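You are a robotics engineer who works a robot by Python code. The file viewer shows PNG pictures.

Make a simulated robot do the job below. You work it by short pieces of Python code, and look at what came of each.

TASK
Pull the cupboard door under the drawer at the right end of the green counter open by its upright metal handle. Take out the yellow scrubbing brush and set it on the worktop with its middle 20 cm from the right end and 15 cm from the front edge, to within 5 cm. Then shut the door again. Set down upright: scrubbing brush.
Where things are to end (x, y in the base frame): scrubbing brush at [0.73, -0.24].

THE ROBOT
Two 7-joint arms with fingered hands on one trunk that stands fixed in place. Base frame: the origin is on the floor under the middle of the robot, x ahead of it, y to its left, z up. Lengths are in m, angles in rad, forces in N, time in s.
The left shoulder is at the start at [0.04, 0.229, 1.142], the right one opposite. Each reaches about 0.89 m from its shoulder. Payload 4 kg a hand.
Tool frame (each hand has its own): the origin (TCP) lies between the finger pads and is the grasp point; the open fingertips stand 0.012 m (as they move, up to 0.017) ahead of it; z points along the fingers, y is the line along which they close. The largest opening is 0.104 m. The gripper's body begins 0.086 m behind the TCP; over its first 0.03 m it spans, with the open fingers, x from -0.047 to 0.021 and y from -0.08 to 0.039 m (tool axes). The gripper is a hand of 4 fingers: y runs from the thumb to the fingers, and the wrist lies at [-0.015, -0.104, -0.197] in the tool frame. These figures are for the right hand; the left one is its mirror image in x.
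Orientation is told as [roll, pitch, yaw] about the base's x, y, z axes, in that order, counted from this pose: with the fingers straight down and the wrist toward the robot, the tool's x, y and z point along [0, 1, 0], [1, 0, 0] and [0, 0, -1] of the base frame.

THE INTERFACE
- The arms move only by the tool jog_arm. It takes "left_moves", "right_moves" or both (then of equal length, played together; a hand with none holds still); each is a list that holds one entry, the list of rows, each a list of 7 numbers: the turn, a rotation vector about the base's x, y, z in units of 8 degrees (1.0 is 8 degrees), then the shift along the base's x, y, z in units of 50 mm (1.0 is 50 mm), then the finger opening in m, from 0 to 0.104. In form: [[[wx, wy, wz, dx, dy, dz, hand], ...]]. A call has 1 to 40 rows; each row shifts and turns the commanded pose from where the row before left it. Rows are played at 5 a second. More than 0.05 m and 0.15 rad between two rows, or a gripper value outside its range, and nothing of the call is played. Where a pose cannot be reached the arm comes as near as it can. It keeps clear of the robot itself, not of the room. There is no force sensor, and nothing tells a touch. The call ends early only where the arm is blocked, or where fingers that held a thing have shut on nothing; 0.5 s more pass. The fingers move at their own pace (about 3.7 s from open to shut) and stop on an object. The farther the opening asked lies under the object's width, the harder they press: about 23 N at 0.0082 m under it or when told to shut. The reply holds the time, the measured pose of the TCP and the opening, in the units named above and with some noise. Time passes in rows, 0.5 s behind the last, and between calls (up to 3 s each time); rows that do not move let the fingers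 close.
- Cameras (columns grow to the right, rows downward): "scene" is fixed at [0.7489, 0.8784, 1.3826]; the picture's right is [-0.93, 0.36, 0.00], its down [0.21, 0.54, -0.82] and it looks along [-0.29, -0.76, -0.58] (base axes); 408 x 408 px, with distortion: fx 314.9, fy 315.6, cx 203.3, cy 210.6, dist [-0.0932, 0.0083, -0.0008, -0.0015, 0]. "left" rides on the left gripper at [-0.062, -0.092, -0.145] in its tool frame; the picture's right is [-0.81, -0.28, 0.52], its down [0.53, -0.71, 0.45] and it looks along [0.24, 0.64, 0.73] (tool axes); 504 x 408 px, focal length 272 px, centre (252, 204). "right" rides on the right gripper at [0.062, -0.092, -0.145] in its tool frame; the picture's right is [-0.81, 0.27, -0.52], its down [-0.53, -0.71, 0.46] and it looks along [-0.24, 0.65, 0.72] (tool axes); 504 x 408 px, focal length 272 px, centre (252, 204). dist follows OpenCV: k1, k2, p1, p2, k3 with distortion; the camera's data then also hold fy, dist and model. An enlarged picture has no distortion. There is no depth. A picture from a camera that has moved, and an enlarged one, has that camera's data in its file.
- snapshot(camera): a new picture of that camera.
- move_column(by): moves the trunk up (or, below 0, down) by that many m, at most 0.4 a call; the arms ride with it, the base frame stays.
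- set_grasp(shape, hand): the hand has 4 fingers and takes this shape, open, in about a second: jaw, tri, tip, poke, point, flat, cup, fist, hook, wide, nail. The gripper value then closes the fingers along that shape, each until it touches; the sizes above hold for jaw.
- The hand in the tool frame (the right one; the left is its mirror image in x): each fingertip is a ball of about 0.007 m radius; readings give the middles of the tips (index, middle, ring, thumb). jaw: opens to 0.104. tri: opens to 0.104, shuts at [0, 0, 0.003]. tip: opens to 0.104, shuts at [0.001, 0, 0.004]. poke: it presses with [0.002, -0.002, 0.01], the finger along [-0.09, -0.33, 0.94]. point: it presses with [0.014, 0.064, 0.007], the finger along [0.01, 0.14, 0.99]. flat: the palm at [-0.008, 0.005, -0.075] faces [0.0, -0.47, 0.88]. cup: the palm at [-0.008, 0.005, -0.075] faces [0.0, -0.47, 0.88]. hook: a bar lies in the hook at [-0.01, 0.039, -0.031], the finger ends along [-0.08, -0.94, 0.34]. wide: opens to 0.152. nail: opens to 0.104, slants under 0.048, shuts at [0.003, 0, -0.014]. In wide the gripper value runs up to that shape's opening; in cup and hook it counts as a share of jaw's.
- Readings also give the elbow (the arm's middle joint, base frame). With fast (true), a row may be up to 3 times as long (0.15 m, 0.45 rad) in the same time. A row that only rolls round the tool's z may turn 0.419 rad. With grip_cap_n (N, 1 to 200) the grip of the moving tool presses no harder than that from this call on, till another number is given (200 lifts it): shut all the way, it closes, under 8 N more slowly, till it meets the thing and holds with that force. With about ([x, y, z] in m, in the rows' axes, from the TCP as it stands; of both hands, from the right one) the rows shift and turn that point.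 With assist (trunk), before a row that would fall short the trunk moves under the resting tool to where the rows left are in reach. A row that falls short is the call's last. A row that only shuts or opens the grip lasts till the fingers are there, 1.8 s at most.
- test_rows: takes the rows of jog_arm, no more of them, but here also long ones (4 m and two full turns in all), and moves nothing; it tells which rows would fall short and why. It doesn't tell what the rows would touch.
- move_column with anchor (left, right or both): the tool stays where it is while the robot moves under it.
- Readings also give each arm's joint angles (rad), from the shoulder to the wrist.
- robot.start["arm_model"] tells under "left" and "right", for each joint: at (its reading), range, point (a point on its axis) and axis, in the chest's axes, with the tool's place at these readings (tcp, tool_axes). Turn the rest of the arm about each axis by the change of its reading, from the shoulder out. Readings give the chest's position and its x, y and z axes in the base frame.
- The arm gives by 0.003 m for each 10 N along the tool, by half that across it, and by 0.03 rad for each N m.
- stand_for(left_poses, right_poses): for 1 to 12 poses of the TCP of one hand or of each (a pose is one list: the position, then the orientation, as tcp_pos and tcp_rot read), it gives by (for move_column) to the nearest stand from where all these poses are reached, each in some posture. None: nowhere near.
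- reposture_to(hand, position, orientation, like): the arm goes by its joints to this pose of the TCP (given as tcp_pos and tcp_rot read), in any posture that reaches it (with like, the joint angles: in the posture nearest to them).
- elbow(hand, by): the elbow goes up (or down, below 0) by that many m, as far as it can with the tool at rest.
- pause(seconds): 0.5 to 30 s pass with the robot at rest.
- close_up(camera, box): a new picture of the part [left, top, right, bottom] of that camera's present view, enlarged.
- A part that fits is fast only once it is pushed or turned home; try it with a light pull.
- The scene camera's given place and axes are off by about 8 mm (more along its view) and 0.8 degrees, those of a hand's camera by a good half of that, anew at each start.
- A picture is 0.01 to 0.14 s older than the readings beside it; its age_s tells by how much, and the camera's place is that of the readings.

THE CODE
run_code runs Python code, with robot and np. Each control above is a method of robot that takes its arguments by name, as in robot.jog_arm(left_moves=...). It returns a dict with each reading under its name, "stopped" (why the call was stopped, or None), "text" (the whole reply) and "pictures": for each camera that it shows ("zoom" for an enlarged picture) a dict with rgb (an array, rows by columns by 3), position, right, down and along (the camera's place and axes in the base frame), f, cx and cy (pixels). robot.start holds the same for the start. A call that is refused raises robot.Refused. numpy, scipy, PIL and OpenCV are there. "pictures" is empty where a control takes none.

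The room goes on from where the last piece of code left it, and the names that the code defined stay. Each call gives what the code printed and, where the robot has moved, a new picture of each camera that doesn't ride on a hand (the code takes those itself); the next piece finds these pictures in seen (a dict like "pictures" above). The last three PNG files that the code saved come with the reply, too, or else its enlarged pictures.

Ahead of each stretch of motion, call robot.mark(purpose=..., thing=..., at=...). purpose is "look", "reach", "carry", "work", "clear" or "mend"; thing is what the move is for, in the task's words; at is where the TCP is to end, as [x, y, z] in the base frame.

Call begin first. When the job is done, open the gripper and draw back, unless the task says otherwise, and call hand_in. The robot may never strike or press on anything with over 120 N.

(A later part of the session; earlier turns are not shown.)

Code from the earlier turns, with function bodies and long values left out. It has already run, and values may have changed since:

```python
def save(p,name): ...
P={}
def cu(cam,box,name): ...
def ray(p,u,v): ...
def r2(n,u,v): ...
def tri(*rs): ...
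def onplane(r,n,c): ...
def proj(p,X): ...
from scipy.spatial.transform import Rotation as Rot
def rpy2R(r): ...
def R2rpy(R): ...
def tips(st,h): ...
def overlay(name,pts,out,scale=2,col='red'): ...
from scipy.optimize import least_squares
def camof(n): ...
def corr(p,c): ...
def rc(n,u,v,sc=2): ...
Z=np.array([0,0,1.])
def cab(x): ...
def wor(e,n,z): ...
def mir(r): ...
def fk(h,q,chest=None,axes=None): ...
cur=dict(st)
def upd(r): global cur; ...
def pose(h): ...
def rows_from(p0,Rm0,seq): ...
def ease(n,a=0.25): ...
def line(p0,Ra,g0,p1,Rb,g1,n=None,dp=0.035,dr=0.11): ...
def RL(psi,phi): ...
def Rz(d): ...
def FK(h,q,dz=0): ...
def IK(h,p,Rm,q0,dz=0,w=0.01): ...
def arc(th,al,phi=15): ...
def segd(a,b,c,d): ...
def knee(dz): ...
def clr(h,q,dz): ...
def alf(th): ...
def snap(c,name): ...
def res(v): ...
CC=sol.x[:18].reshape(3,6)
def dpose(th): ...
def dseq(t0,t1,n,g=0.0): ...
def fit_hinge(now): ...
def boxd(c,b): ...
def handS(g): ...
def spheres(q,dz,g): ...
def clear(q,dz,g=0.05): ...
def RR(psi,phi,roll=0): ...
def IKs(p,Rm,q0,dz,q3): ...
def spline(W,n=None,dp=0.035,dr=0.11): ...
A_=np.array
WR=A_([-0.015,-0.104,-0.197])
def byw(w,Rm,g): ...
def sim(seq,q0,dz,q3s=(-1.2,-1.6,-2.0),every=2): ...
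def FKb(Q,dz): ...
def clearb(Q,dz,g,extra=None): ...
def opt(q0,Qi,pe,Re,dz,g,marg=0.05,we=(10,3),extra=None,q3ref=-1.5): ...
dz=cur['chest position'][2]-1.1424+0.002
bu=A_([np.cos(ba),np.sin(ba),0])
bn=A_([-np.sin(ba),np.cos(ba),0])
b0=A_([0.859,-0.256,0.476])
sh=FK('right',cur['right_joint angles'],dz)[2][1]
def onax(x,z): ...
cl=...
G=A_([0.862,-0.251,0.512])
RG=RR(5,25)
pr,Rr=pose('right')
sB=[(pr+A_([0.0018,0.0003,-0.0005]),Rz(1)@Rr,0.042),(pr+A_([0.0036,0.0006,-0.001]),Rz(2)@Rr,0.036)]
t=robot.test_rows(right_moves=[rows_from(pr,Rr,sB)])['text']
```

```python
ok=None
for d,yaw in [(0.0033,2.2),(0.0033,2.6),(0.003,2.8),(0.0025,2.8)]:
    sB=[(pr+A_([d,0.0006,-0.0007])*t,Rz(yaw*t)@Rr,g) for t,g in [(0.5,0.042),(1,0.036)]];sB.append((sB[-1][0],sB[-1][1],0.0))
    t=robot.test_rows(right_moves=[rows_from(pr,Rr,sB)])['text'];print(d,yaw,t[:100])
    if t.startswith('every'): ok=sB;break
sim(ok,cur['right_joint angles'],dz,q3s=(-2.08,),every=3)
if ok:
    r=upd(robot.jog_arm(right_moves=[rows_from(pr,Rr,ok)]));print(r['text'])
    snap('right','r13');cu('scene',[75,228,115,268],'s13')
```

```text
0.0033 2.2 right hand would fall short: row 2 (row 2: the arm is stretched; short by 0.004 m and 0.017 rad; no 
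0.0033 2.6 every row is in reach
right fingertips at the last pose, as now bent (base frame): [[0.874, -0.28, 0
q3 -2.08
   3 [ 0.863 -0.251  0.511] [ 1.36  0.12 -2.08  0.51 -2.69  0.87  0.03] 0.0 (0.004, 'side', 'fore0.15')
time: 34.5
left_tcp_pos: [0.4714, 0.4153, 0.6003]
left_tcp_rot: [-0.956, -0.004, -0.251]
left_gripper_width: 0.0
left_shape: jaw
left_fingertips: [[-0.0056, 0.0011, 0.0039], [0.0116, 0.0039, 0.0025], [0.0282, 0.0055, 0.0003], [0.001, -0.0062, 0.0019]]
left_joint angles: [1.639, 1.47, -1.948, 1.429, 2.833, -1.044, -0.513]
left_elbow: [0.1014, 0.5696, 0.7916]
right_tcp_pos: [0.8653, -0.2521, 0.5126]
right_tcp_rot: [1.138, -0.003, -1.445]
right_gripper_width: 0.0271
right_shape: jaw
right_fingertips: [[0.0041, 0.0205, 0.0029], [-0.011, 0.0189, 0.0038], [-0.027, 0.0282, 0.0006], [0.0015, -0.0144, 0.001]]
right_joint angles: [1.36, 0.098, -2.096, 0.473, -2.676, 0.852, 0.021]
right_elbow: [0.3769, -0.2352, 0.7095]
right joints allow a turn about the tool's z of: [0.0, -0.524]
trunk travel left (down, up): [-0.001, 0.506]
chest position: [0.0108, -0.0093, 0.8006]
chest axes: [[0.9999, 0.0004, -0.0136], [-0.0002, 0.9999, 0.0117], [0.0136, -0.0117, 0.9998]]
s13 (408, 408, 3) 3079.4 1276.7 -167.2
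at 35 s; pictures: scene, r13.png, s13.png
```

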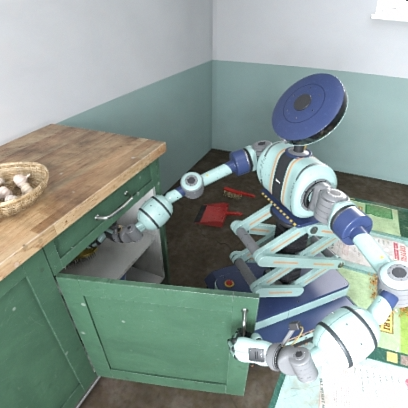

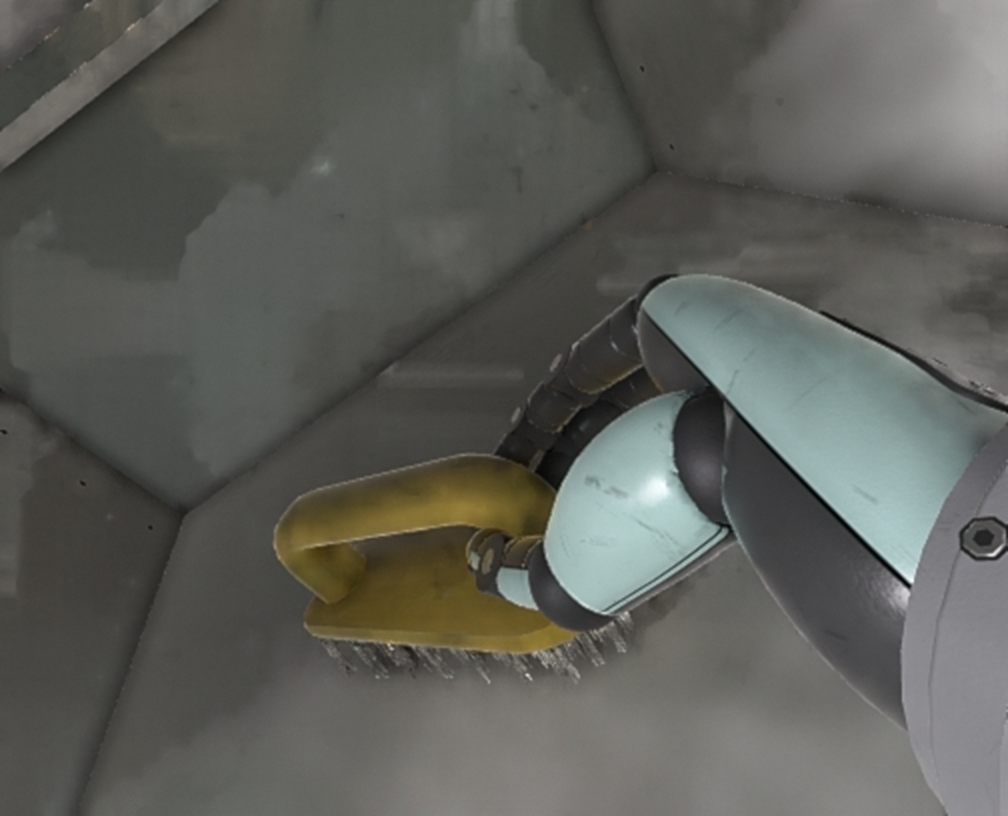

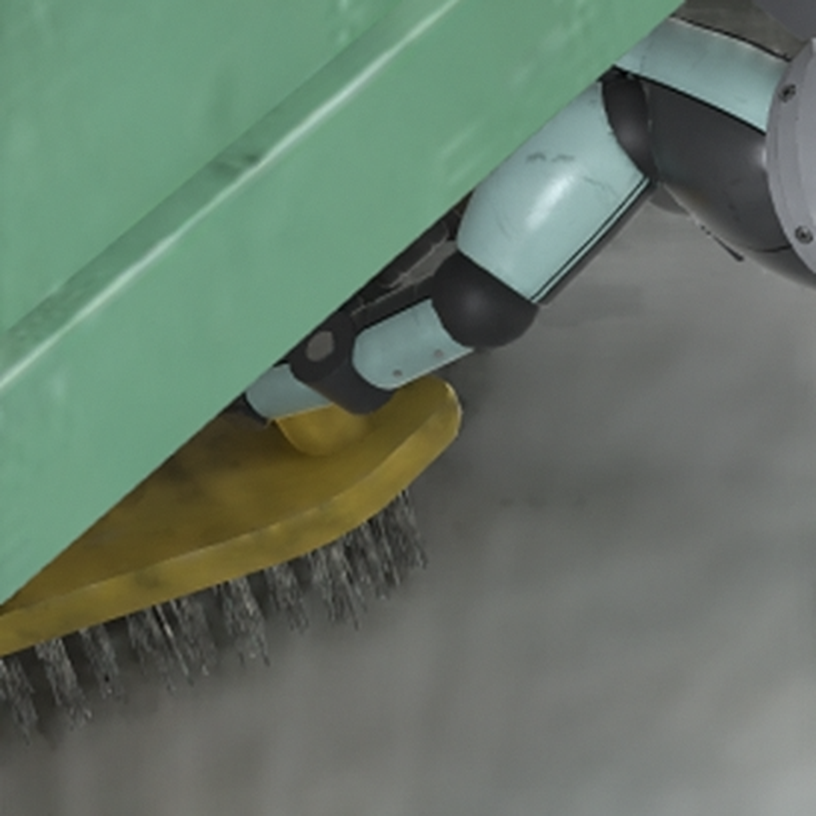

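```python
pG,RGr=pose('right')
bb=A_([0.855,-0.253,0.0])
BS=[(bb+bu*a+bn*b+Z*0.460,0.018) for a in (0.02,0.06,0.115) for b in (-0.013,0.013)]+[(bb-bu*0.008+Z*0.46,0.018)]+[(bb+bu*a+Z*0.514,0.014) for a in (0.06,0.12)]
BS=A_([np.r_[(c-pG)@RGr,r_] for c,r_ in BS])
def simb(seq,q0,q3s=(-1.8,-2.2),every=2,g=0.025):
    for q3 in q3s:
        q=A_(q0,float);print('q3',q3)
        for i,(p,Rm,_) in enumerate(seq):
            q,er=IKs(p,Rm,q,dz,q[2]+np.clip(q3-q[2],-.1,.1))
            if i%every==every-1: print('  ',i+1,p.round(3),q.round(2),round(er,3),clear(q,dz,g),'brush',clearb(q[None],dz,g,BS)[0][0,15:15+len(BS)].min().round(3))
sC=spline([(pG,RGr,0),(A_([0.845,-0.238,0.525]),RR(1,24),0),(A_([0.79,-0.195,0.535]),RR(-3,24),0),(A_([0.735,-0.16,0.538]),RR(0,24),0)],n=10)
simb(sC,cur['right_joint angles'],every=1,q3s=(-2.05,))
t=robot.test_rows(right_moves=[rows_from(pG,RGr,sC)])['text'];print(t)
```

```text
q3 -2.05
   1 [ 0.861 -0.249  0.515] [ 1.36  0.12 -2.05  0.53 -2.71  0.91  0.03] 0.0 (0.008, 'side', 'fore0.15') brush 0.003
   2 [ 0.851 -0.243  0.522] [ 1.39  0.12 -2.05  0.6  -2.7   1.02  0.06] 0.0 (0.016, 'side', 'fore0.15') brush 0.009
   3 [ 0.838 -0.233  0.528] [ 1.41  0.12 -2.05  0.68 -2.69  1.14  0.09] 0.0 (0.02, 'drawer', 'fore0.15') brush 0.015
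   4 [ 0.823 -0.221  0.531] [ 1.43  0.13 -2.05  0.78 -2.68  1.24  0.12] 0.0 (0.023, 'drawer', 'fore0.15') brush 0.018
   5 [ 0.807 -0.208  0.534] [ 1.45  0.14 -2.05  0.88 -2.68  1.33  0.15] 0.0 (0.027, 'drawer', 'fore0.15') brush 0.021
   6 [ 0.79  -0.195  0.535] [ 1.46  0.16 -2.05  0.99 -2.68  1.41  0.19] 0.0 (0.032, 'drawer', 'fore0.15') brush 0.022
   7 [ 0.773 -0.183  0.536] [ 1.48  0.18 -2.05  1.09 -2.69  1.47  0.21] 0.0 (0.035, 'side', 'fore0.25') brush 0.023
   8 [ 0.756 -0.172  0.537] [ 1.49  0.21 -2.05  1.19 -2.7   1.53  0.24] 0.0 (0.035, 'side', 'fore0.25') brush 0.024
   9 [ 0.741 -0.164  0.538] [ 1.5   0.22 -2.05  1.27 -2.71  1.57  0.26] 0.0 (0.036, 'side', 'fore0.25') brush 0.025
   10 [ 0.735 -0.16   0.538] [ 1.5   0.23 -2.05  1.3  -2.71  1.59  0.27] 0.0 (0.037, 'side', 'fore0.25') brush 0.025
every row is in reach
right fingertips at the last pose, as now bent (base frame): [[0.739, -0.178, 0.54], [0.732, -0.177, 0.526], [0.723, -0.186, 0.512], [0.735, -0.143, 0.538]]
at 35 s; pictures: scene
```

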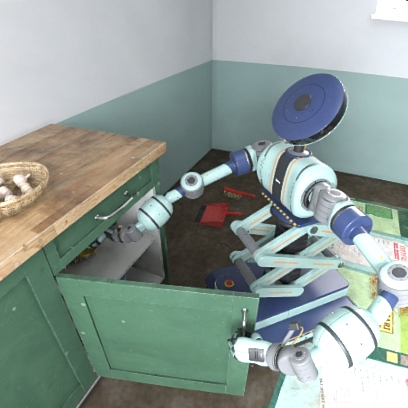

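```python
robot.mark(purpose='carry',thing='yellow scrubbing brush',at=[0.69,-0.265,0.98])
r=upd(robot.jog_arm(right_moves=[rows_from(pG,RGr,sC)]));print(r['text'])
snap('right','r14');cu('scene',[85,220,165,300],'s14')
```

```text
time: 37.2
left_tcp_pos: [0.4714, 0.4155, 0.6003]
left_tcp_rot: [-0.956, -0.004, -0.251]
left_gripper_width: 0.0
left_shape: jaw
left_fingertips: [[-0.0058, -0.0002, 0.0026], [0.0116, 0.0039, 0.0025], [0.0282, 0.0055, 0.0003], [0.001, -0.0062, 0.0019]]
left_joint angles: [1.642, 1.473, -1.946, 1.431, 2.829, -1.045, -0.506]
left_elbow: [0.1012, 0.5664, 0.7871]
right_tcp_pos: [0.7341, -0.1597, 0.5379]
right_tcp_rot: [1.151, 0.01, -1.564]
right_gripper_width: 0.0021
right_shape: jaw
right_fingertips: [[0.0044, 0.0076, 0.004], [-0.0122, 0.0064, 0.0017], [-0.027, 0.0138, -0.0004], [-0.0014, 0.0023, -0.0013]]
right_joint angles: [1.569, 0.19, -2.168, 1.307, -2.608, 1.541, 0.344]
right_elbow: [0.3822, -0.2682, 0.7801]
right joints allow a turn about the tool's z of: [4.538, -0.698]
trunk travel left (down, up): [-0.001, 0.506]
chest position: [0.011, -0.0087, 0.7981]
chest axes: [[0.9999, 0.0004, -0.0139], [-0.0002, 0.9999, 0.0118], [0.0139, -0.0118, 0.9998]]
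s14 (408, 408, 3) 1559.9 597.6 -44.9
at 37 s; pictures: scene, r14.png, s14.png
```

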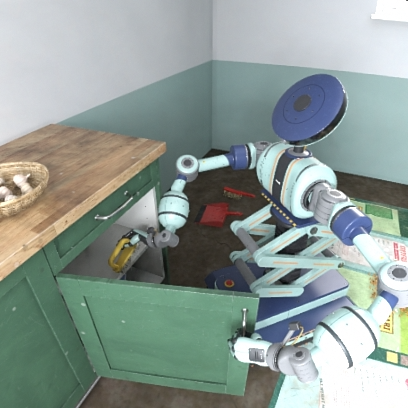

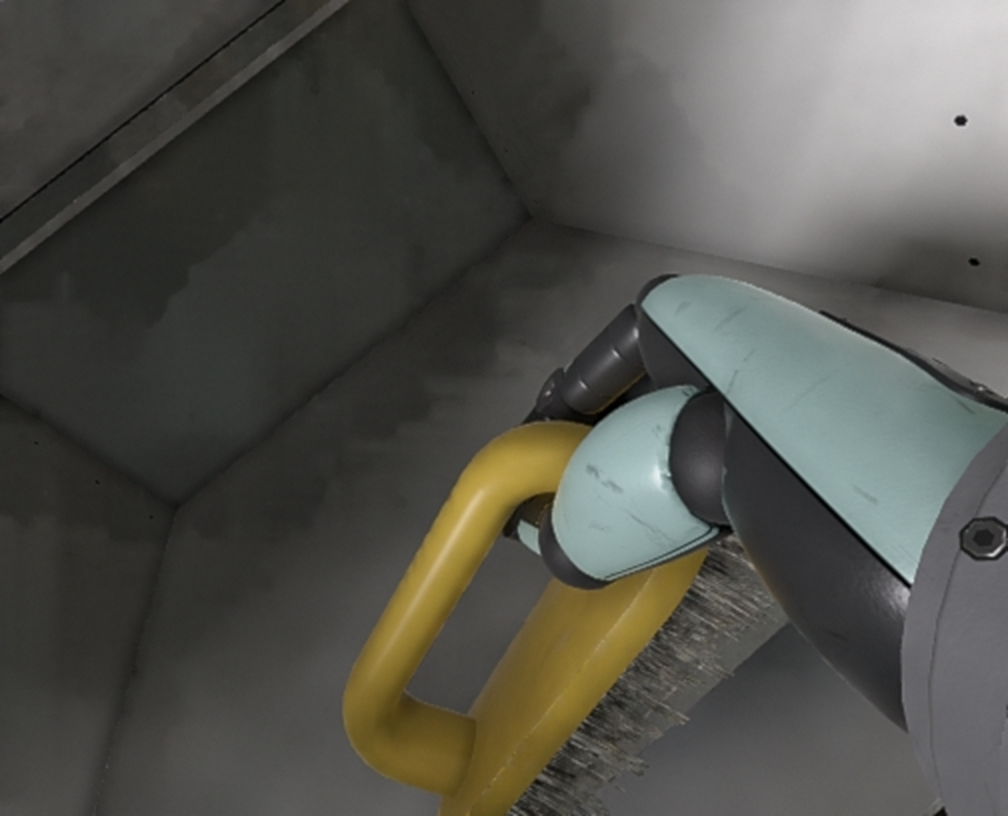

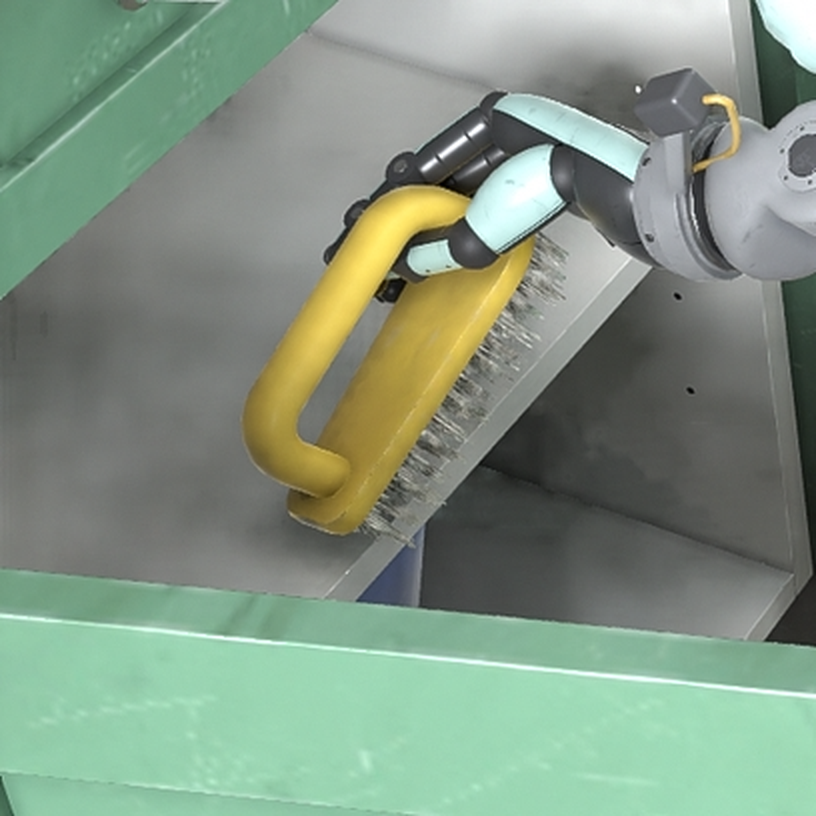

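```python
def dens(pts,n=12):
    pts=A_(pts,float);return np.vstack([np.linspace(a,b,n,endpoint=False) for a,b in zip(pts,pts[1:])]+[pts[-1:]])
HC=dens([(0,0,.035),(.003,0,.049),(.007,0,.063),(.013,0,.070),(.023,0,.0745),(.05,0,.0745),(.075,0,.0745),(.103,0,.0745),(.115,0,.071),(.122,0,.062),(.123,0,.05),(.121,0,.035)],30)
LE=dens([(-.024,.006,.035),(-.01,.02,.035),(.011,.030,.035),(.07,.027,.035),(.127,.023,.035)],60)
def curved(r,C):
    o,d=r;return np.linalg.norm(np.cross(C-o,d),axis=1).min()
def fitbrush(ptobs,hobs,lobs,v0):
    rp=[(rc(*o[:3]),A_(o[3])) for o in ptobs];rh=[rc(*o) for o in hobs];rl=[rc(*o) for o in lobs]
    def f(v):
        Rm=Rot.from_euler('xyz',v[3:]).as_matrix();T=lambda X:X@Rm.T+v[:3]
        return np.r_[np.concatenate([np.cross(T(x)-r[0],r[1]) for r,x in rp]),[curved(r,T(HC)) for r in rh],[curved(r,T(LE)) for r in rl]]
    s_=least_squares(f,v0,x_scale=[.01]*3+[.1]*3);Rm=Rot.from_euler('xyz',s_.x[3:]).as_matrix()
    print('pos',s_.x[:3].round(4),'rpy',np.degrees(s_.x[3:]).round(1),'rms',np.sqrt(np.mean(s_.fun**2)).round(4));return s_.x[:3],Rm
FOOT=A_([(-.018,0,0),(.01,.03,0),(.01,-.03,0),(.125,.027,0),(.125,-.027,0)])
bp,bR=fitbrush([('r14',462,755,(.121,0,.035)),('s14',333,477,(.121,0,.035)),('s14',328,522,(.131,.02,.035)),('s14',290,500,(.131,-.02,.035)),('s14',410,545,(.125,.028,0))],
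 [('r14',*u) for u in [(555,455),(520,457),(490,480),(440,572),(385,680),(378,720),(410,748)]]+[('s14',*u) for u in [(450,208),(405,207),(375,235),(325,320),(275,410),(272,440),(300,468)]],
 [('r14',*u) for u in [(470,812),(530,735),(600,640),(650,580)]]+[('s14',*u) for u in [(348,510),(380,455),(450,345),(495,280)]],[0.72,-0.15,0.48,0.3,0.2,0.8])
print(cab(FOOT@bR.T+bp)); print('tips in brush frame',((tips(cur,'right')-bp)@bR).round(4))
cu('right',[220,180,400,340],'r15');cu('scene',[110,232,146,268],'s15')
```

```text
pos [ 0.664  -0.163   0.5128] rpy [22.1 27.1 38.9] rms 0.002
[[ 1.663e-01 -1.110e-02  5.210e-01]
 [ 1.990e-01  1.350e-02  5.183e-01]
 [ 1.832e-01 -4.080e-02  4.982e-01]
 [ 3.001e-01  5.000e-04  4.648e-01]
 [ 2.858e-01 -4.840e-02  4.468e-01]]
tips in brush frame [[ 0.0375 -0.0284  0.0655]
 [ 0.0385 -0.0281  0.0487]
 [ 0.0347 -0.0348  0.0339]
 [ 0.0368 -0.0218  0.0587]]
r15 (408, 504, 3) 692.8 104.1 61.2
s15 (408, 408, 3) 3493.6 1045.3 -236.1
at 37 s; pictures: r15.png, s15.png
```

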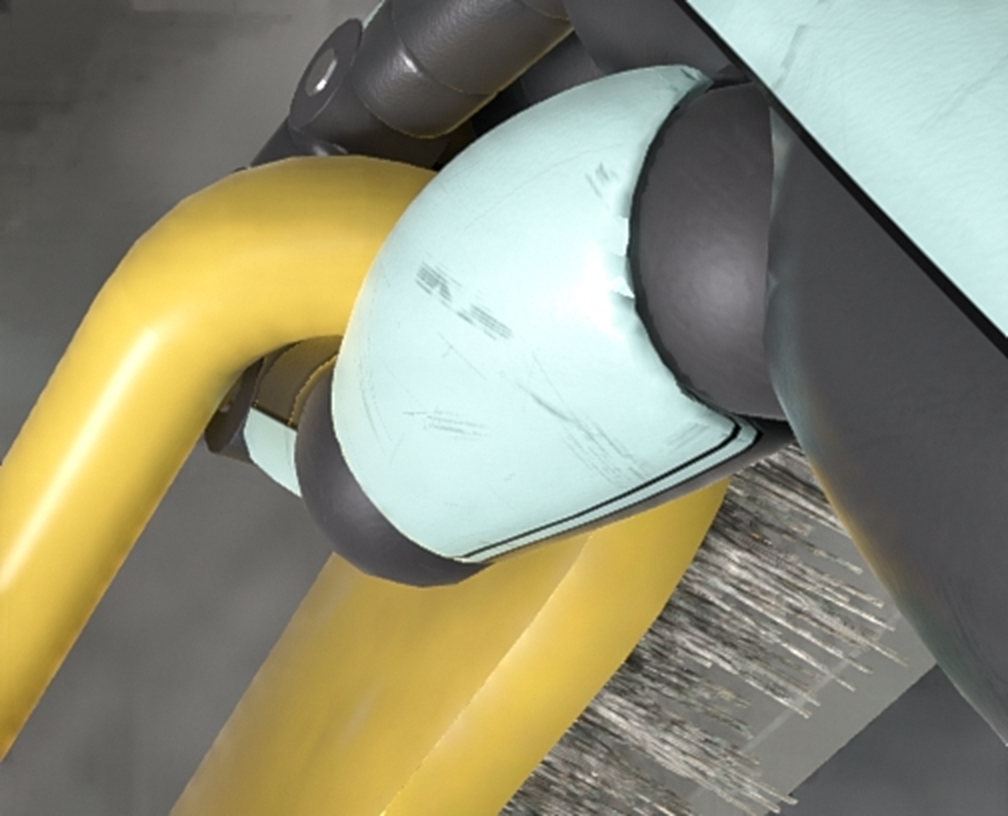

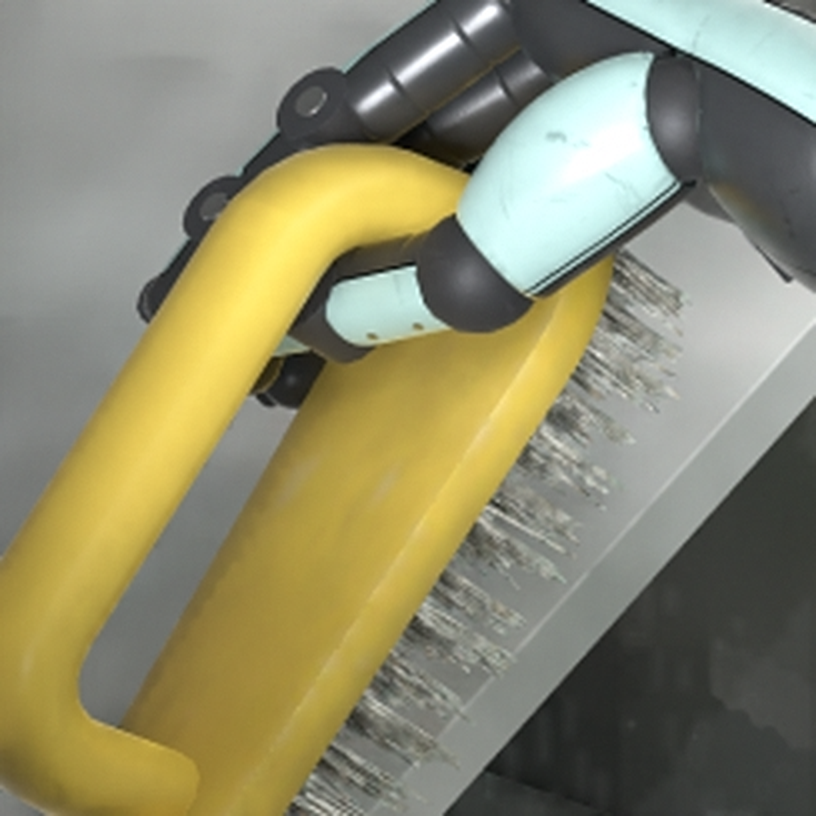

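```python
pr,Rr=pose('right')
Rhb=bR.T@Rr;phb=bR.T@(pr-bp);print(Rhb.round(3),phb.round(3))
H=handS(0.0)
for h in H: x=phb+Rhb@h[:3];print(x.round(3),'bottom',round(x[2]-h[3],3))
pb_t=Rr.T@(bp-pr);Rb_t=Rr.T@bR
for n,x in [('nose',(-.025,0,.035)),('postfoot',(0,0,.035)),('posttop',(.007,0,.063)),('bar',(.05,0,.0745)),('com',(.055,0,.035))]: print(n,(pb_t+Rb_t@A_(x)).round(3))
P['tmp']=corr(P['s14'],CC[0]);overlay('tmp',np.vstack([HC[::20],LE[::20],FOOT])@bR.T+bp,'s14o.png');
```

```text
[[-0.138 -0.55   0.824]
 [ 0.117 -0.835 -0.538]
 [ 0.984  0.022  0.179]] [ 0.039 -0.02   0.06 ]
[ 0.036 -0.028  0.067] bottom 0.058
[ 0.039 -0.03   0.05 ] bottom 0.041
[ 0.038 -0.03   0.033] bottom 0.024
[ 0.045 -0.015  0.06 ] bottom 0.051
[-0.005 -0.031  0.063] bottom 0.051
[ 0.    -0.035  0.026] bottom 0.014
[-0.029 -0.005  0.057] bottom 0.041
[-0.024 -0.01   0.019] bottom 0.003
[-0.035  0.034  0.031] bottom -0.003
[-0.036  0.076  0.025] bottom -0.009
[0.015 0.015 0.053] bottom 0.039
[-0.011  0.048  0.05 ] bottom 0.032
[-0.046  0.119  0.016] bottom -0.02
[-0.064  0.171  0.008] bottom -0.037
[-0.038  0.142  0.093] bottom 0.075
nose [-0.014  0.018 -0.068]
postfoot [-0.017  0.004 -0.048]
posttop [ 0.01   0.001 -0.037]
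bar [ 0.015 -0.023  0.001]
com [-0.025 -0.026 -0.002]
at 37 s; pictures: s14o.png
```

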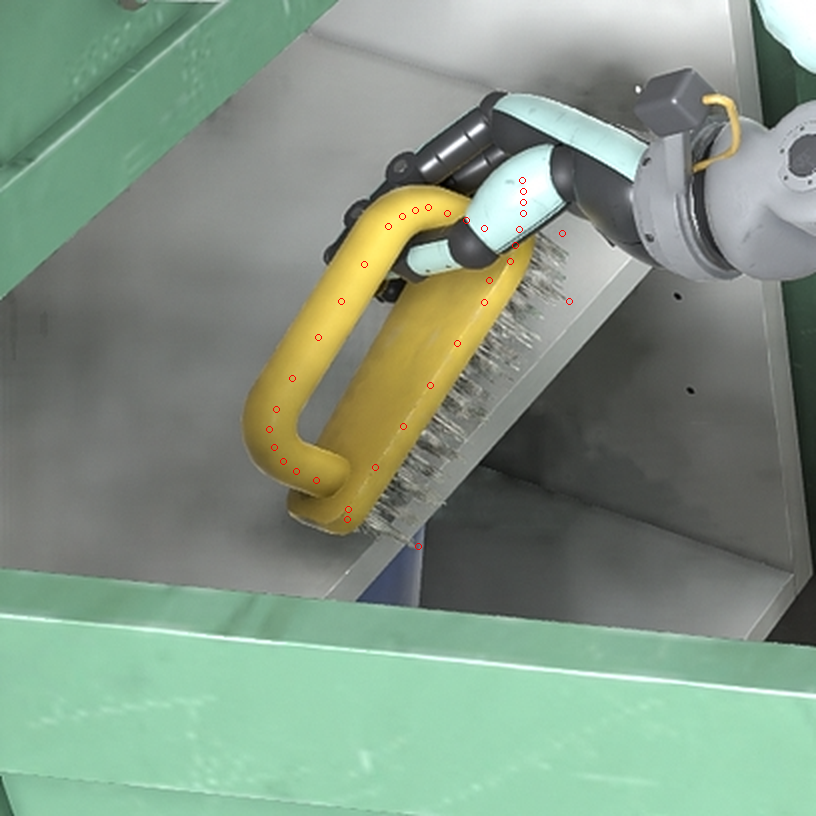

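```python
def brushS(pb_t,Rb_t):
    S=[((a,b,.018),.018) for a in (0.02,0.065,0.115) for b in (-0.013,0.013)]+[((-.008,0,.018),.018)]+[((a,0,.072),.014) for a in (0.06,0.12)]+[(tuple(f),0.001) for f in FOOT]
    return A_([np.r_[pb_t+Rb_t@A_(c),r_] for c,r_ in S])
BS=brushS(pb_t,Rb_t)
ZT=0.909
def placepose(head,beta,ctr=(0.725,-0.235),up=0.0):
    Rhb=Rb_t.T;phb=-Rb_t.T@pb_t;w=Rhb@WR;w[2]=0;w/=np.linalg.norm(w);ax=np.cross(w,Z)
    T=Rot.from_rotvec(ax*np.radians(beta)).as_matrix();piv=FOOT[np.argmin((FOOT@T.T)[:,2])]
    o=A_([*ctr,ZT+up])-Rz(head)@A_([0.054,0,0])
    return o+Rz(head)@(piv+T@(phb-piv)),Rz(head)@T@Rhb
pP,RP=placepose(38,14,up=0.03);print(pP,cab(pP),RP.round(3),cab(pP+RP@WR))
W1=[(pr,Rr,0),(wor(0.232,-0.03,0.562),RR(4,24),0),(wor(0.225,0.05,0.595),RR(15,23),0),(wor(0.215,0.125,0.68),RR(26,20),0)]
W2=[W1[-1],(wor(0.205,0.145,0.85),RR(28,14),0),(wor(0.195,0.115,1.01),RR(25,10),0),(wor(0.18,0.0,1.05),RR(14,8),0),(pP+[0,0,0.012],RP,0)]
sD=spline(W1,n=11);sE=spline(W2,n=22)
simb(sD+sE,cur['right_joint angles'],q3s=(-1.6,-2.2))
print(robot.test_rows(right_moves=[rows_from(pr,Rr,sD+sE)])['text'])
```

```text
[ 0.74030076 -0.26673002  1.00873647] [ 0.1635 -0.1402  1.0087] [[ 0.042  0.072  0.996]
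 [-0.09  -0.993  0.076]
 [ 0.995 -0.093 -0.035]] [0.0813 0.0674 1.0104]
q3 -1.6
   2 [ 0.717 -0.145  0.557] [ 1.49  0.28 -1.97  1.44 -2.78  1.65  0.22] 0.0 (0.036, 'side', 'fore0.25') brush 0.024
   4 [ 0.682 -0.115  0.579] [ 1.5   0.33 -1.91  1.64 -2.84  1.73  0.18] 0.0 (0.043, 'side', 'fore0.25') brush 0.075
   6 [ 0.645 -0.084  0.599] [ 1.56  0.34 -1.95  1.82 -2.84  1.76  0.21] 0.0 (0.051, 'side', 'fore0.25') brush 0.122
   8 [ 0.616 -0.061  0.633] [ 1.62  0.36 -1.93  1.96 -2.84  1.8   0.19] 0.0 (0.057, 'side', 'elbow') brush 0.123
   10 [ 0.594 -0.045  0.672] [ 1.65  0.38 -1.86  2.07 -2.84  1.83  0.14] 0.0 (0.061, 'side', 'elbow') brush 0.127
   12 [ 0.589 -0.042  0.687] [ 1.65  0.39 -1.83  2.09 -2.84  1.84  0.11] 0.0 (0.063, 'side', 'elbow') brush 0.124
   14 [ 0.584 -0.04   0.721] [ 1.65  0.4  -1.73  2.12 -2.84  1.87  0.03] 0.0 (0.06, 'top', 'fore0.25') brush 0.109
   16 [ 0.576 -0.037  0.781] [ 1.69  0.41 -1.6   2.16 -2.8   1.91 -0.06] 0.0 (0.049, 'top', 'fore0.25') brush 0.092
   18 [ 0.569 -0.035  0.849] [ 1.89  0.42 -1.6   2.15 -2.63  1.87 -0.02] 0.0 (0.053, 'top', 'fore0.25') brush 0.093
   20 [ 0.566 -0.036  0.92 ] [ 2.08  0.42 -1.6   2.09 -2.47  1.8  -0.03] 0.0 (0.062, 'top', 'h5') brush 0.091
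   22 [ 0.573 -0.049  0.984] [ 2.22  0.44 -1.6   1.99 -2.37  1.72 -0.09] 0.0 (0.067, 'top', 'h5') brush 0.082
   24 [ 0.597 -0.082  1.028] [ 2.26  0.46 -1.6   1.86 -2.36  1.69 -0.19] 0.0 (0.086, 'top', 'h5') brush 0.077
   26 [ 0.636 -0.134  1.048] [ 2.23  0.49 -1.6   1.73 -2.43  1.67 -0.27] 0.0 (0.102, 'top', 'h5') brush 0.057
   28 [ 0.678 -0.187  1.047] [ 2.17  0.53 -1.6   1.62 -2.53  1.63 -0.29] 0.0 (0.074, 'top', 'fore0.15') brush 0.059
   30 [ 0.715 -0.235  1.034] [ 2.09  0.56 -1.6   1.52 -2.63  1.56 -0.26] 0.0 (0.04, 'top', 'fore0.12') brush 0.051
   32 [ 0.736 -0.262  1.023] [ 2.05  0.57 -1.6   1.46 -2.68  1.52 -0.23] 0.0 (0.022, 'top', 'fore0.12') brush 0.043
q3 -2.2
   2 [ 0.717 -0.145  0.557] [ 1.64  0.2  -2.2   1.44 -2.59  1.57  0.37] 0.0 (0.042, 'top', 'elbow') brush 0.024
   4 [ 0.682 -0.115  0.579] [ 1.7   0.23 -2.2   1.64 -2.61  1.63  0.4 ] 0.0 (0.032, 'top', 'elbow') brush 0.075
   6 [ 0.645 -0.084  0.599] [ 1.76  0.24 -2.2   1.82 -2.65  1.67  0.43] 0.0 (0.027, 'top', 'elbow') brush 0.122
   8 [ 0.616 -0.061  0.633] [ 1.85  0.23 -2.2   1.96 -2.63  1.69  0.46] 0.0 (0.027, 'top', 'elbow') brush 0.123
   10 [ 0.594 -0.045  0.672] [ 1.97  0.22 -2.2   2.07 -2.59  1.67  0.48] 0.0 (0.036, 'top', 'elbow') brush 0.127
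   12 [ 0.589 -0.042  0.687] [ 2.02  0.22 -2.2   2.09 -2.57  1.66  0.49] 0.0 (0.042, 'top', 'elbow') brush 0.124
   14 [ 0.584 -0.04   0.721] [ 2.12  0.21 -2.2   2.12 -2.5   1.63  0.5 ] 0.0 (0.063, 'top', 'elbow') brush 0.109
   16 [ 0.576 -0.037  0.781] [ 2.3   0.21 -2.2   2.16 -2.39  1.55  0.52] 0.0 (0.057, 'dhandle', 'h4') brush 0.092
   18 [ 0.569 -0.035  0.849] [ 2.5   0.21 -2.2   2.15 -2.27  1.44  0.49] 0.0 (0.058, 'top', 'h4') brush 0.093
   20 [ 0.566 -0.036  0.92 ] [ 2.67  0.23 -2.2   2.09 -2.15  1.32  0.4 ] 0.0 (0.062, 'top', 'h5') brush 0.091
   22 [ 0.573 -0.049  0.984] [ 2.76  0.26 -2.2   1.99 -2.06  1.25  0.26] 0.0 (0.067, 'top', 'h5') brush 0.082
   24 [ 0.597 -0.082  1.028] [ 2.76  0.3  -2.2   1.86 -2.03  1.26  0.12] 0.0 (0.086, 'top', 'h5') brush 0.077
   26 [ 0.636 -0.134  1.048] [ 2.68  0.35 -2.2   1.73 -2.08  1.3   0.02] 0.0 (0.102, 'top', 'h5') brush 0.057
   28 [ 0.678 -0.187  1.047] [ 2.58  0.4  -2.2   1.62 -2.18  1.32  0.01] 0.0 (0.099, 'top', 'h7') brush 0.059
   30 [ 0.715 -0.235  1.034] [ 2.48  0.44 -2.2   1.52 -2.28  1.31  0.04] 0.0 (0.081, 'top', 'h7') brush 0.051
   32 [ 0.736 -0.262  1.023] [ 2.42  0.45 -2.2   1.46 -2.33  1.3   0.07] 0.0 (0.066, 'top', 'fore0.10') brush 0.043
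every row is in reach
right fingertips at the last pose, as now bent (base frame): [[0.745, -0.273, 1.024], [0.742, -0.27, 1.009], [0.74, -0.277, 0.992], [0.738, -0.268, 1.019]]
at 37 s; pictures: scene
```

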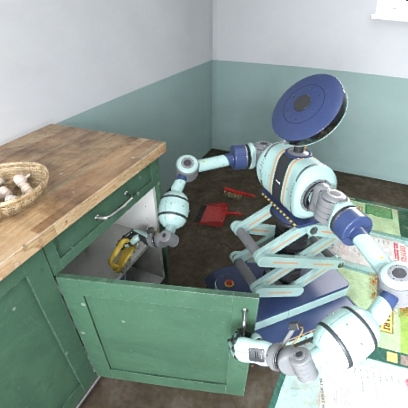

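```python
robot.mark(purpose='carry',thing='yellow scrubbing brush',at=[0.735,-0.265,0.98])
r=upd(robot.jog_arm(right_moves=[rows_from(pr,Rr,sD)]));print(r['text'])
snap('right','r16');cu('scene',[105,170,225,290],'s16')
```

```text
time: 40.6
left_tcp_pos: [0.4715, 0.4154, 0.6004]
left_tcp_rot: [-0.958, -0.008, -0.252]
left_gripper_width: 0.0
left_shape: jaw
left_fingertips: [[-0.0058, -0.0002, 0.0026], [0.0107, 0.0031, 0.0021], [0.0282, 0.0055, 0.0003], [0.001, -0.0062, 0.0019]]
left_joint angles: [1.642, 1.473, -1.944, 1.431, 2.831, -1.045, -0.508]
left_elbow: [0.1012, 0.5664, 0.7871]
right_tcp_pos: [0.5907, -0.0414, 0.679]
right_tcp_rot: [1.226, -0.004, -1.115]
right_gripper_width: 0.0006
right_shape: jaw
right_fingertips: [[0.0046, 0.0014, 0.001], [-0.0125, 0.0072, 0.0035], [-0.0276, 0.0113, -0.0007], [-0.0034, 0.0084, -0.0028]]
right_joint angles: [1.878, 0.293, -2.08, 2.077, -2.676, 1.733, 0.351]
right_elbow: [0.3682, -0.3005, 0.8844]
right joints allow a turn about the tool's z of: [4.538, -0.524]
trunk travel left (down, up): [-0.001, 0.506]
chest position: [0.0109, -0.0087, 0.7981]
chest axes: [[0.9999, 0.0004, -0.0139], [-0.0002, 0.9999, 0.0118], [0.0139, -0.0118, 0.9998]]
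s16 (408, 408, 3) 1056.9 334.6 137.5
at 41 s; pictures: scene, r16.png, s16.png
```

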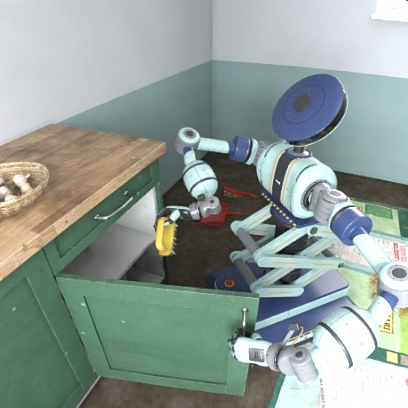

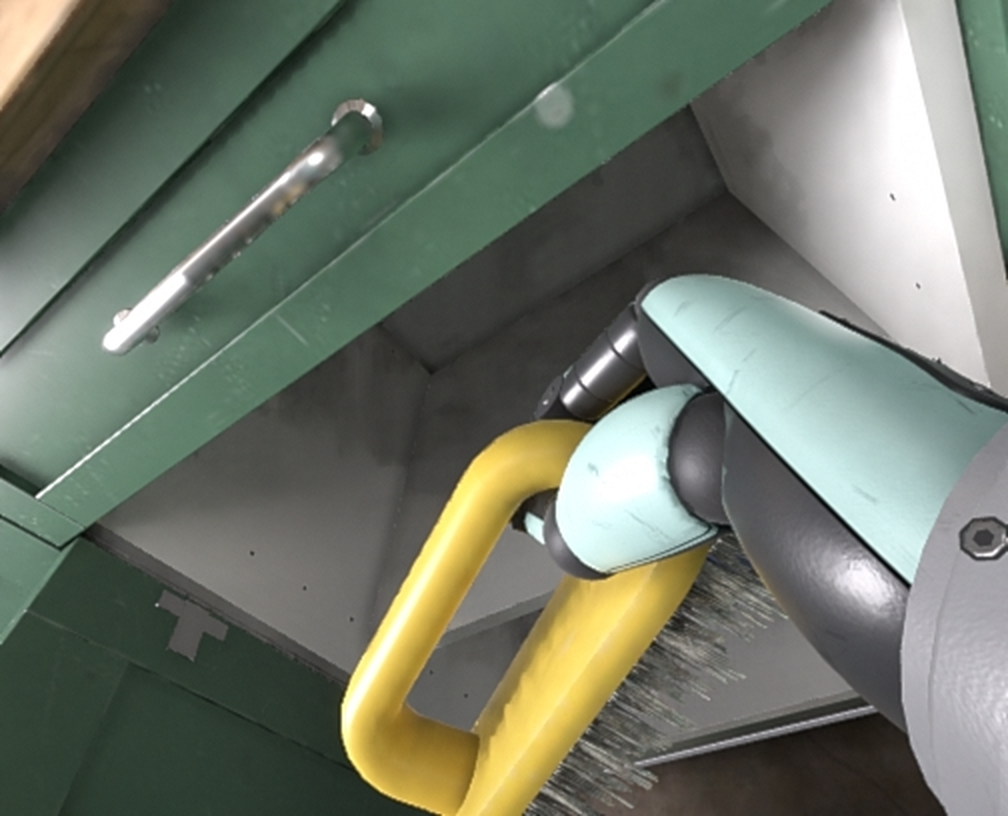

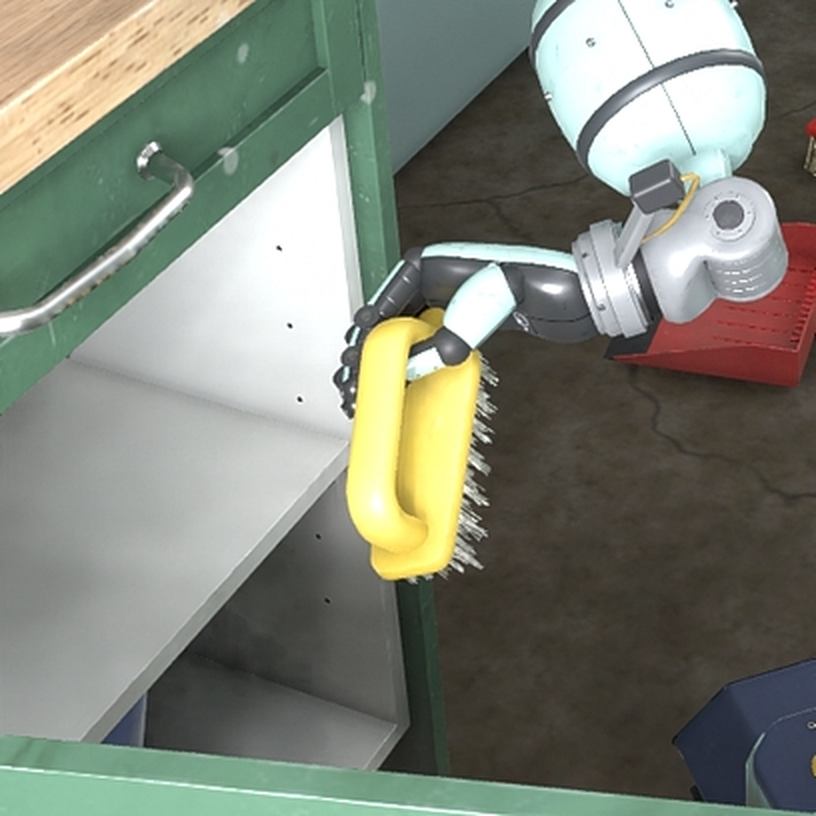

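```python
pr,Rr=pose('right')
pP,RP=placepose(32,14,up=0.045)
W2=[(pr,Rr,0),(wor(0.205,0.145,0.85),RR(27,14),0),(wor(0.195,0.115,1.01),RR(22,9),0),(wor(0.18,0.0,1.05),RR(10,6),0),(pP,RP,0)]
sE=spline(W2,n=20)
simb(sE,cur['right_joint angles'],q3s=(-2.0,))
t=robot.test_rows(right_moves=[rows_from(pr,Rr,sE)])['text'];print(t)
if t.startswith('every'):
    r=upd(robot.jog_arm(right_moves=[rows_from(pr,Rr,sE)]));print(r['text'],pP,R2rpy(RP))
    print(clear(A_(cur['right_joint angles']),dz,0.0))
    snap('right','r17');cu('scene',[50,90,170,210],'s17')
```

```text
q3 -2.0
   2 [ 0.587 -0.04   0.703] [ 1.86  0.33 -2.    2.11 -2.69  1.78  0.29] 0.0 (0.039, 'top', 'fore0.25') brush 0.116
   4 [ 0.579 -0.037  0.761] [ 2.04  0.32 -2.    2.14 -2.56  1.74  0.32] 0.0 (0.055, 'top', 'fore0.25') brush 0.097
   6 [ 0.571 -0.035  0.834] [ 2.25  0.31 -2.    2.15 -2.4   1.66  0.33] 0.0 (0.06, 'top', 'h4') brush 0.093
   8 [ 0.566 -0.036  0.912] [ 2.46  0.32 -2.    2.09 -2.24  1.55  0.28] 0.0 (0.063, 'top', 'h4') brush 0.092
   10 [ 0.573 -0.049  0.983] [ 2.58  0.33 -2.    1.98 -2.14  1.49  0.18] 0.0 (0.068, 'top', 'h5') brush 0.084
   12 [ 0.6   -0.086  1.03 ] [ 2.58  0.36 -2.    1.84 -2.15  1.49  0.06] 0.0 (0.087, 'top', 'h5') brush 0.071
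   14 [ 0.644 -0.143  1.049] [ 2.51  0.4  -2.    1.69 -2.24  1.52 -0.02] 0.0 (0.101, 'top', 'h7') brush 0.061
   16 [ 0.688 -0.202  1.045] [ 2.41  0.43 -2.    1.56 -2.34  1.52 -0.04] 0.0 (0.093, 'top', 'h7') brush 0.06
   18 [ 0.723 -0.249  1.031] [ 2.32  0.45 -2.    1.45 -2.42  1.5  -0.02] 0.0 (0.064, 'top', 'fore0.12') brush 0.05
   20 [ 0.737 -0.268  1.024] [ 2.28  0.46 -2.    1.39 -2.45  1.49 -0.01] 0.0 (0.051, 'top', 'fore0.12') brush 0.044
every row is in reach
right fingertips at the last pose, as now bent (base frame): [[0.737, -0.269, 1.029], [0.739, -0.273, 1.011], [0.734, -0.276, 0.995], [0.733, -0.275, 1.02]]
time: 45.9
left_tcp_pos: [0.4714, 0.4154, 0.6002]
left_tcp_rot: [-0.958, -0.008, -0.252]
left_gripper_width: 0.0
left_shape: jaw
left_fingertips: [[-0.006, 0.0008, 0.0028], [0.0111, 0.0041, 0.0023], [0.0282, 0.0055, 0.0003], [0.001, -0.0062, 0.0019]]
left_joint angles: [1.637, 1.471, -1.946, 1.429, 2.836, -1.044, -0.515]
left_elbow: [0.1021, 0.5688, 0.7935]
right_tcp_pos: [0.7351, -0.2685, 1.0244]
right_tcp_rot: [1.533, 0.094, -1.608]
right_gripper_width: 0.0002
right_shape: jaw
right_fingertips: [[0.0061, 0.0012, 0.0017], [-0.012, 0.0065, 0.0034], [-0.0282, 0.0094, -0.0005], [-0.0025, 0.0085, -0.0038]]
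right_joint angles: [2.225, 0.473, -1.902, 1.382, -2.503, 1.529, -0.056]
right_elbow: [0.301, -0.363, 0.9861]
right joints allow a turn about the tool's z of: [4.363, -0.873]
trunk travel left (down, up): [-0.001, 0.506]
chest position: [0.0107, -0.0103, 0.8004]
chest axes: [[0.9999, 0.0004, -0.0139], [-0.0002, 0.9999, 0.0118], [0.0139, -0.0118, 0.9998]] [ 0.73690025 -0.26815556  1.02373647] [ 1.53562291  0.09297969 -1.60269527]
(0.045, 'top', 'fore0.12')
s17 (408, 408, 3) 1025.7 516.6 407.6
at 46 s; pictures: scene, r17.png, s17.png
```

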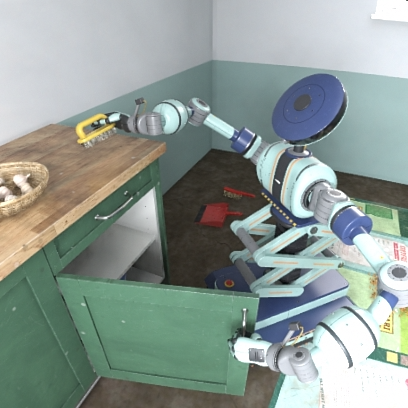

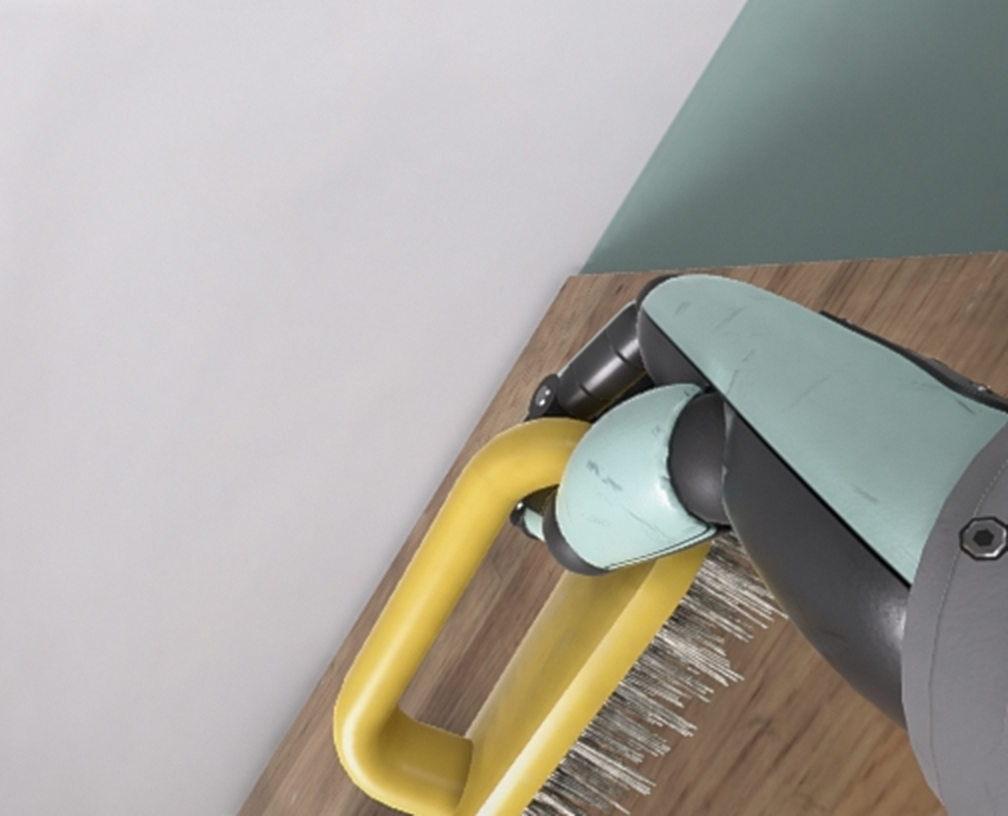

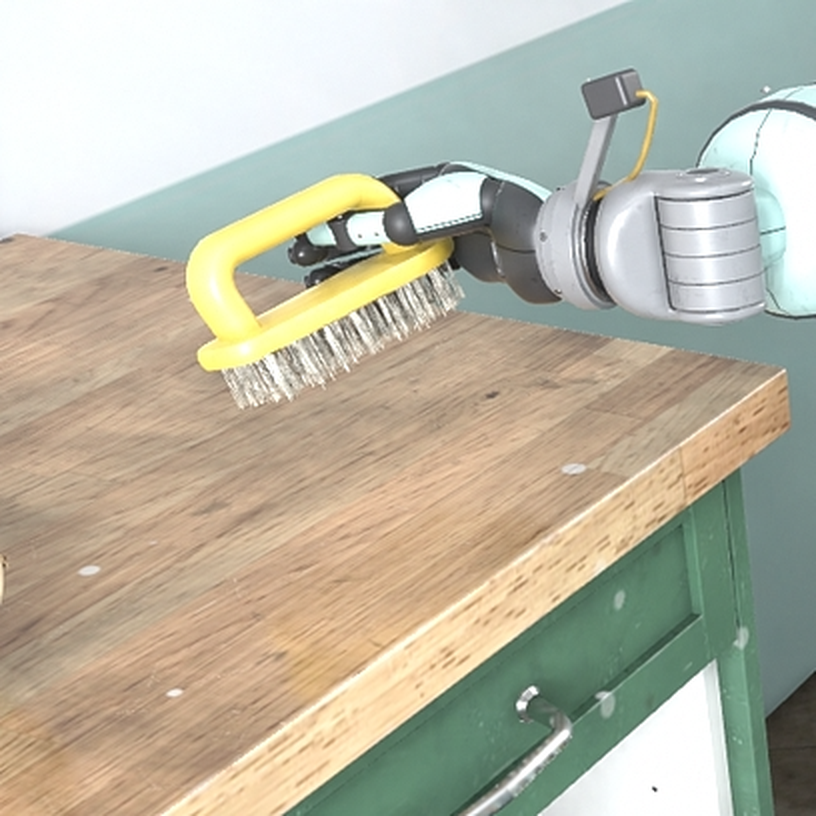

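```python
cu('scene',[70,105,125,160],'s18');cu('right',[160,200,417,408],'r18')
```

```text
s18 (408, 408, 3) 2222.2 964.4 764.5
r18 (408, 504, 3) 532.8 180.4 7.9
at 46 s; pictures: s18.png, r18.png
```

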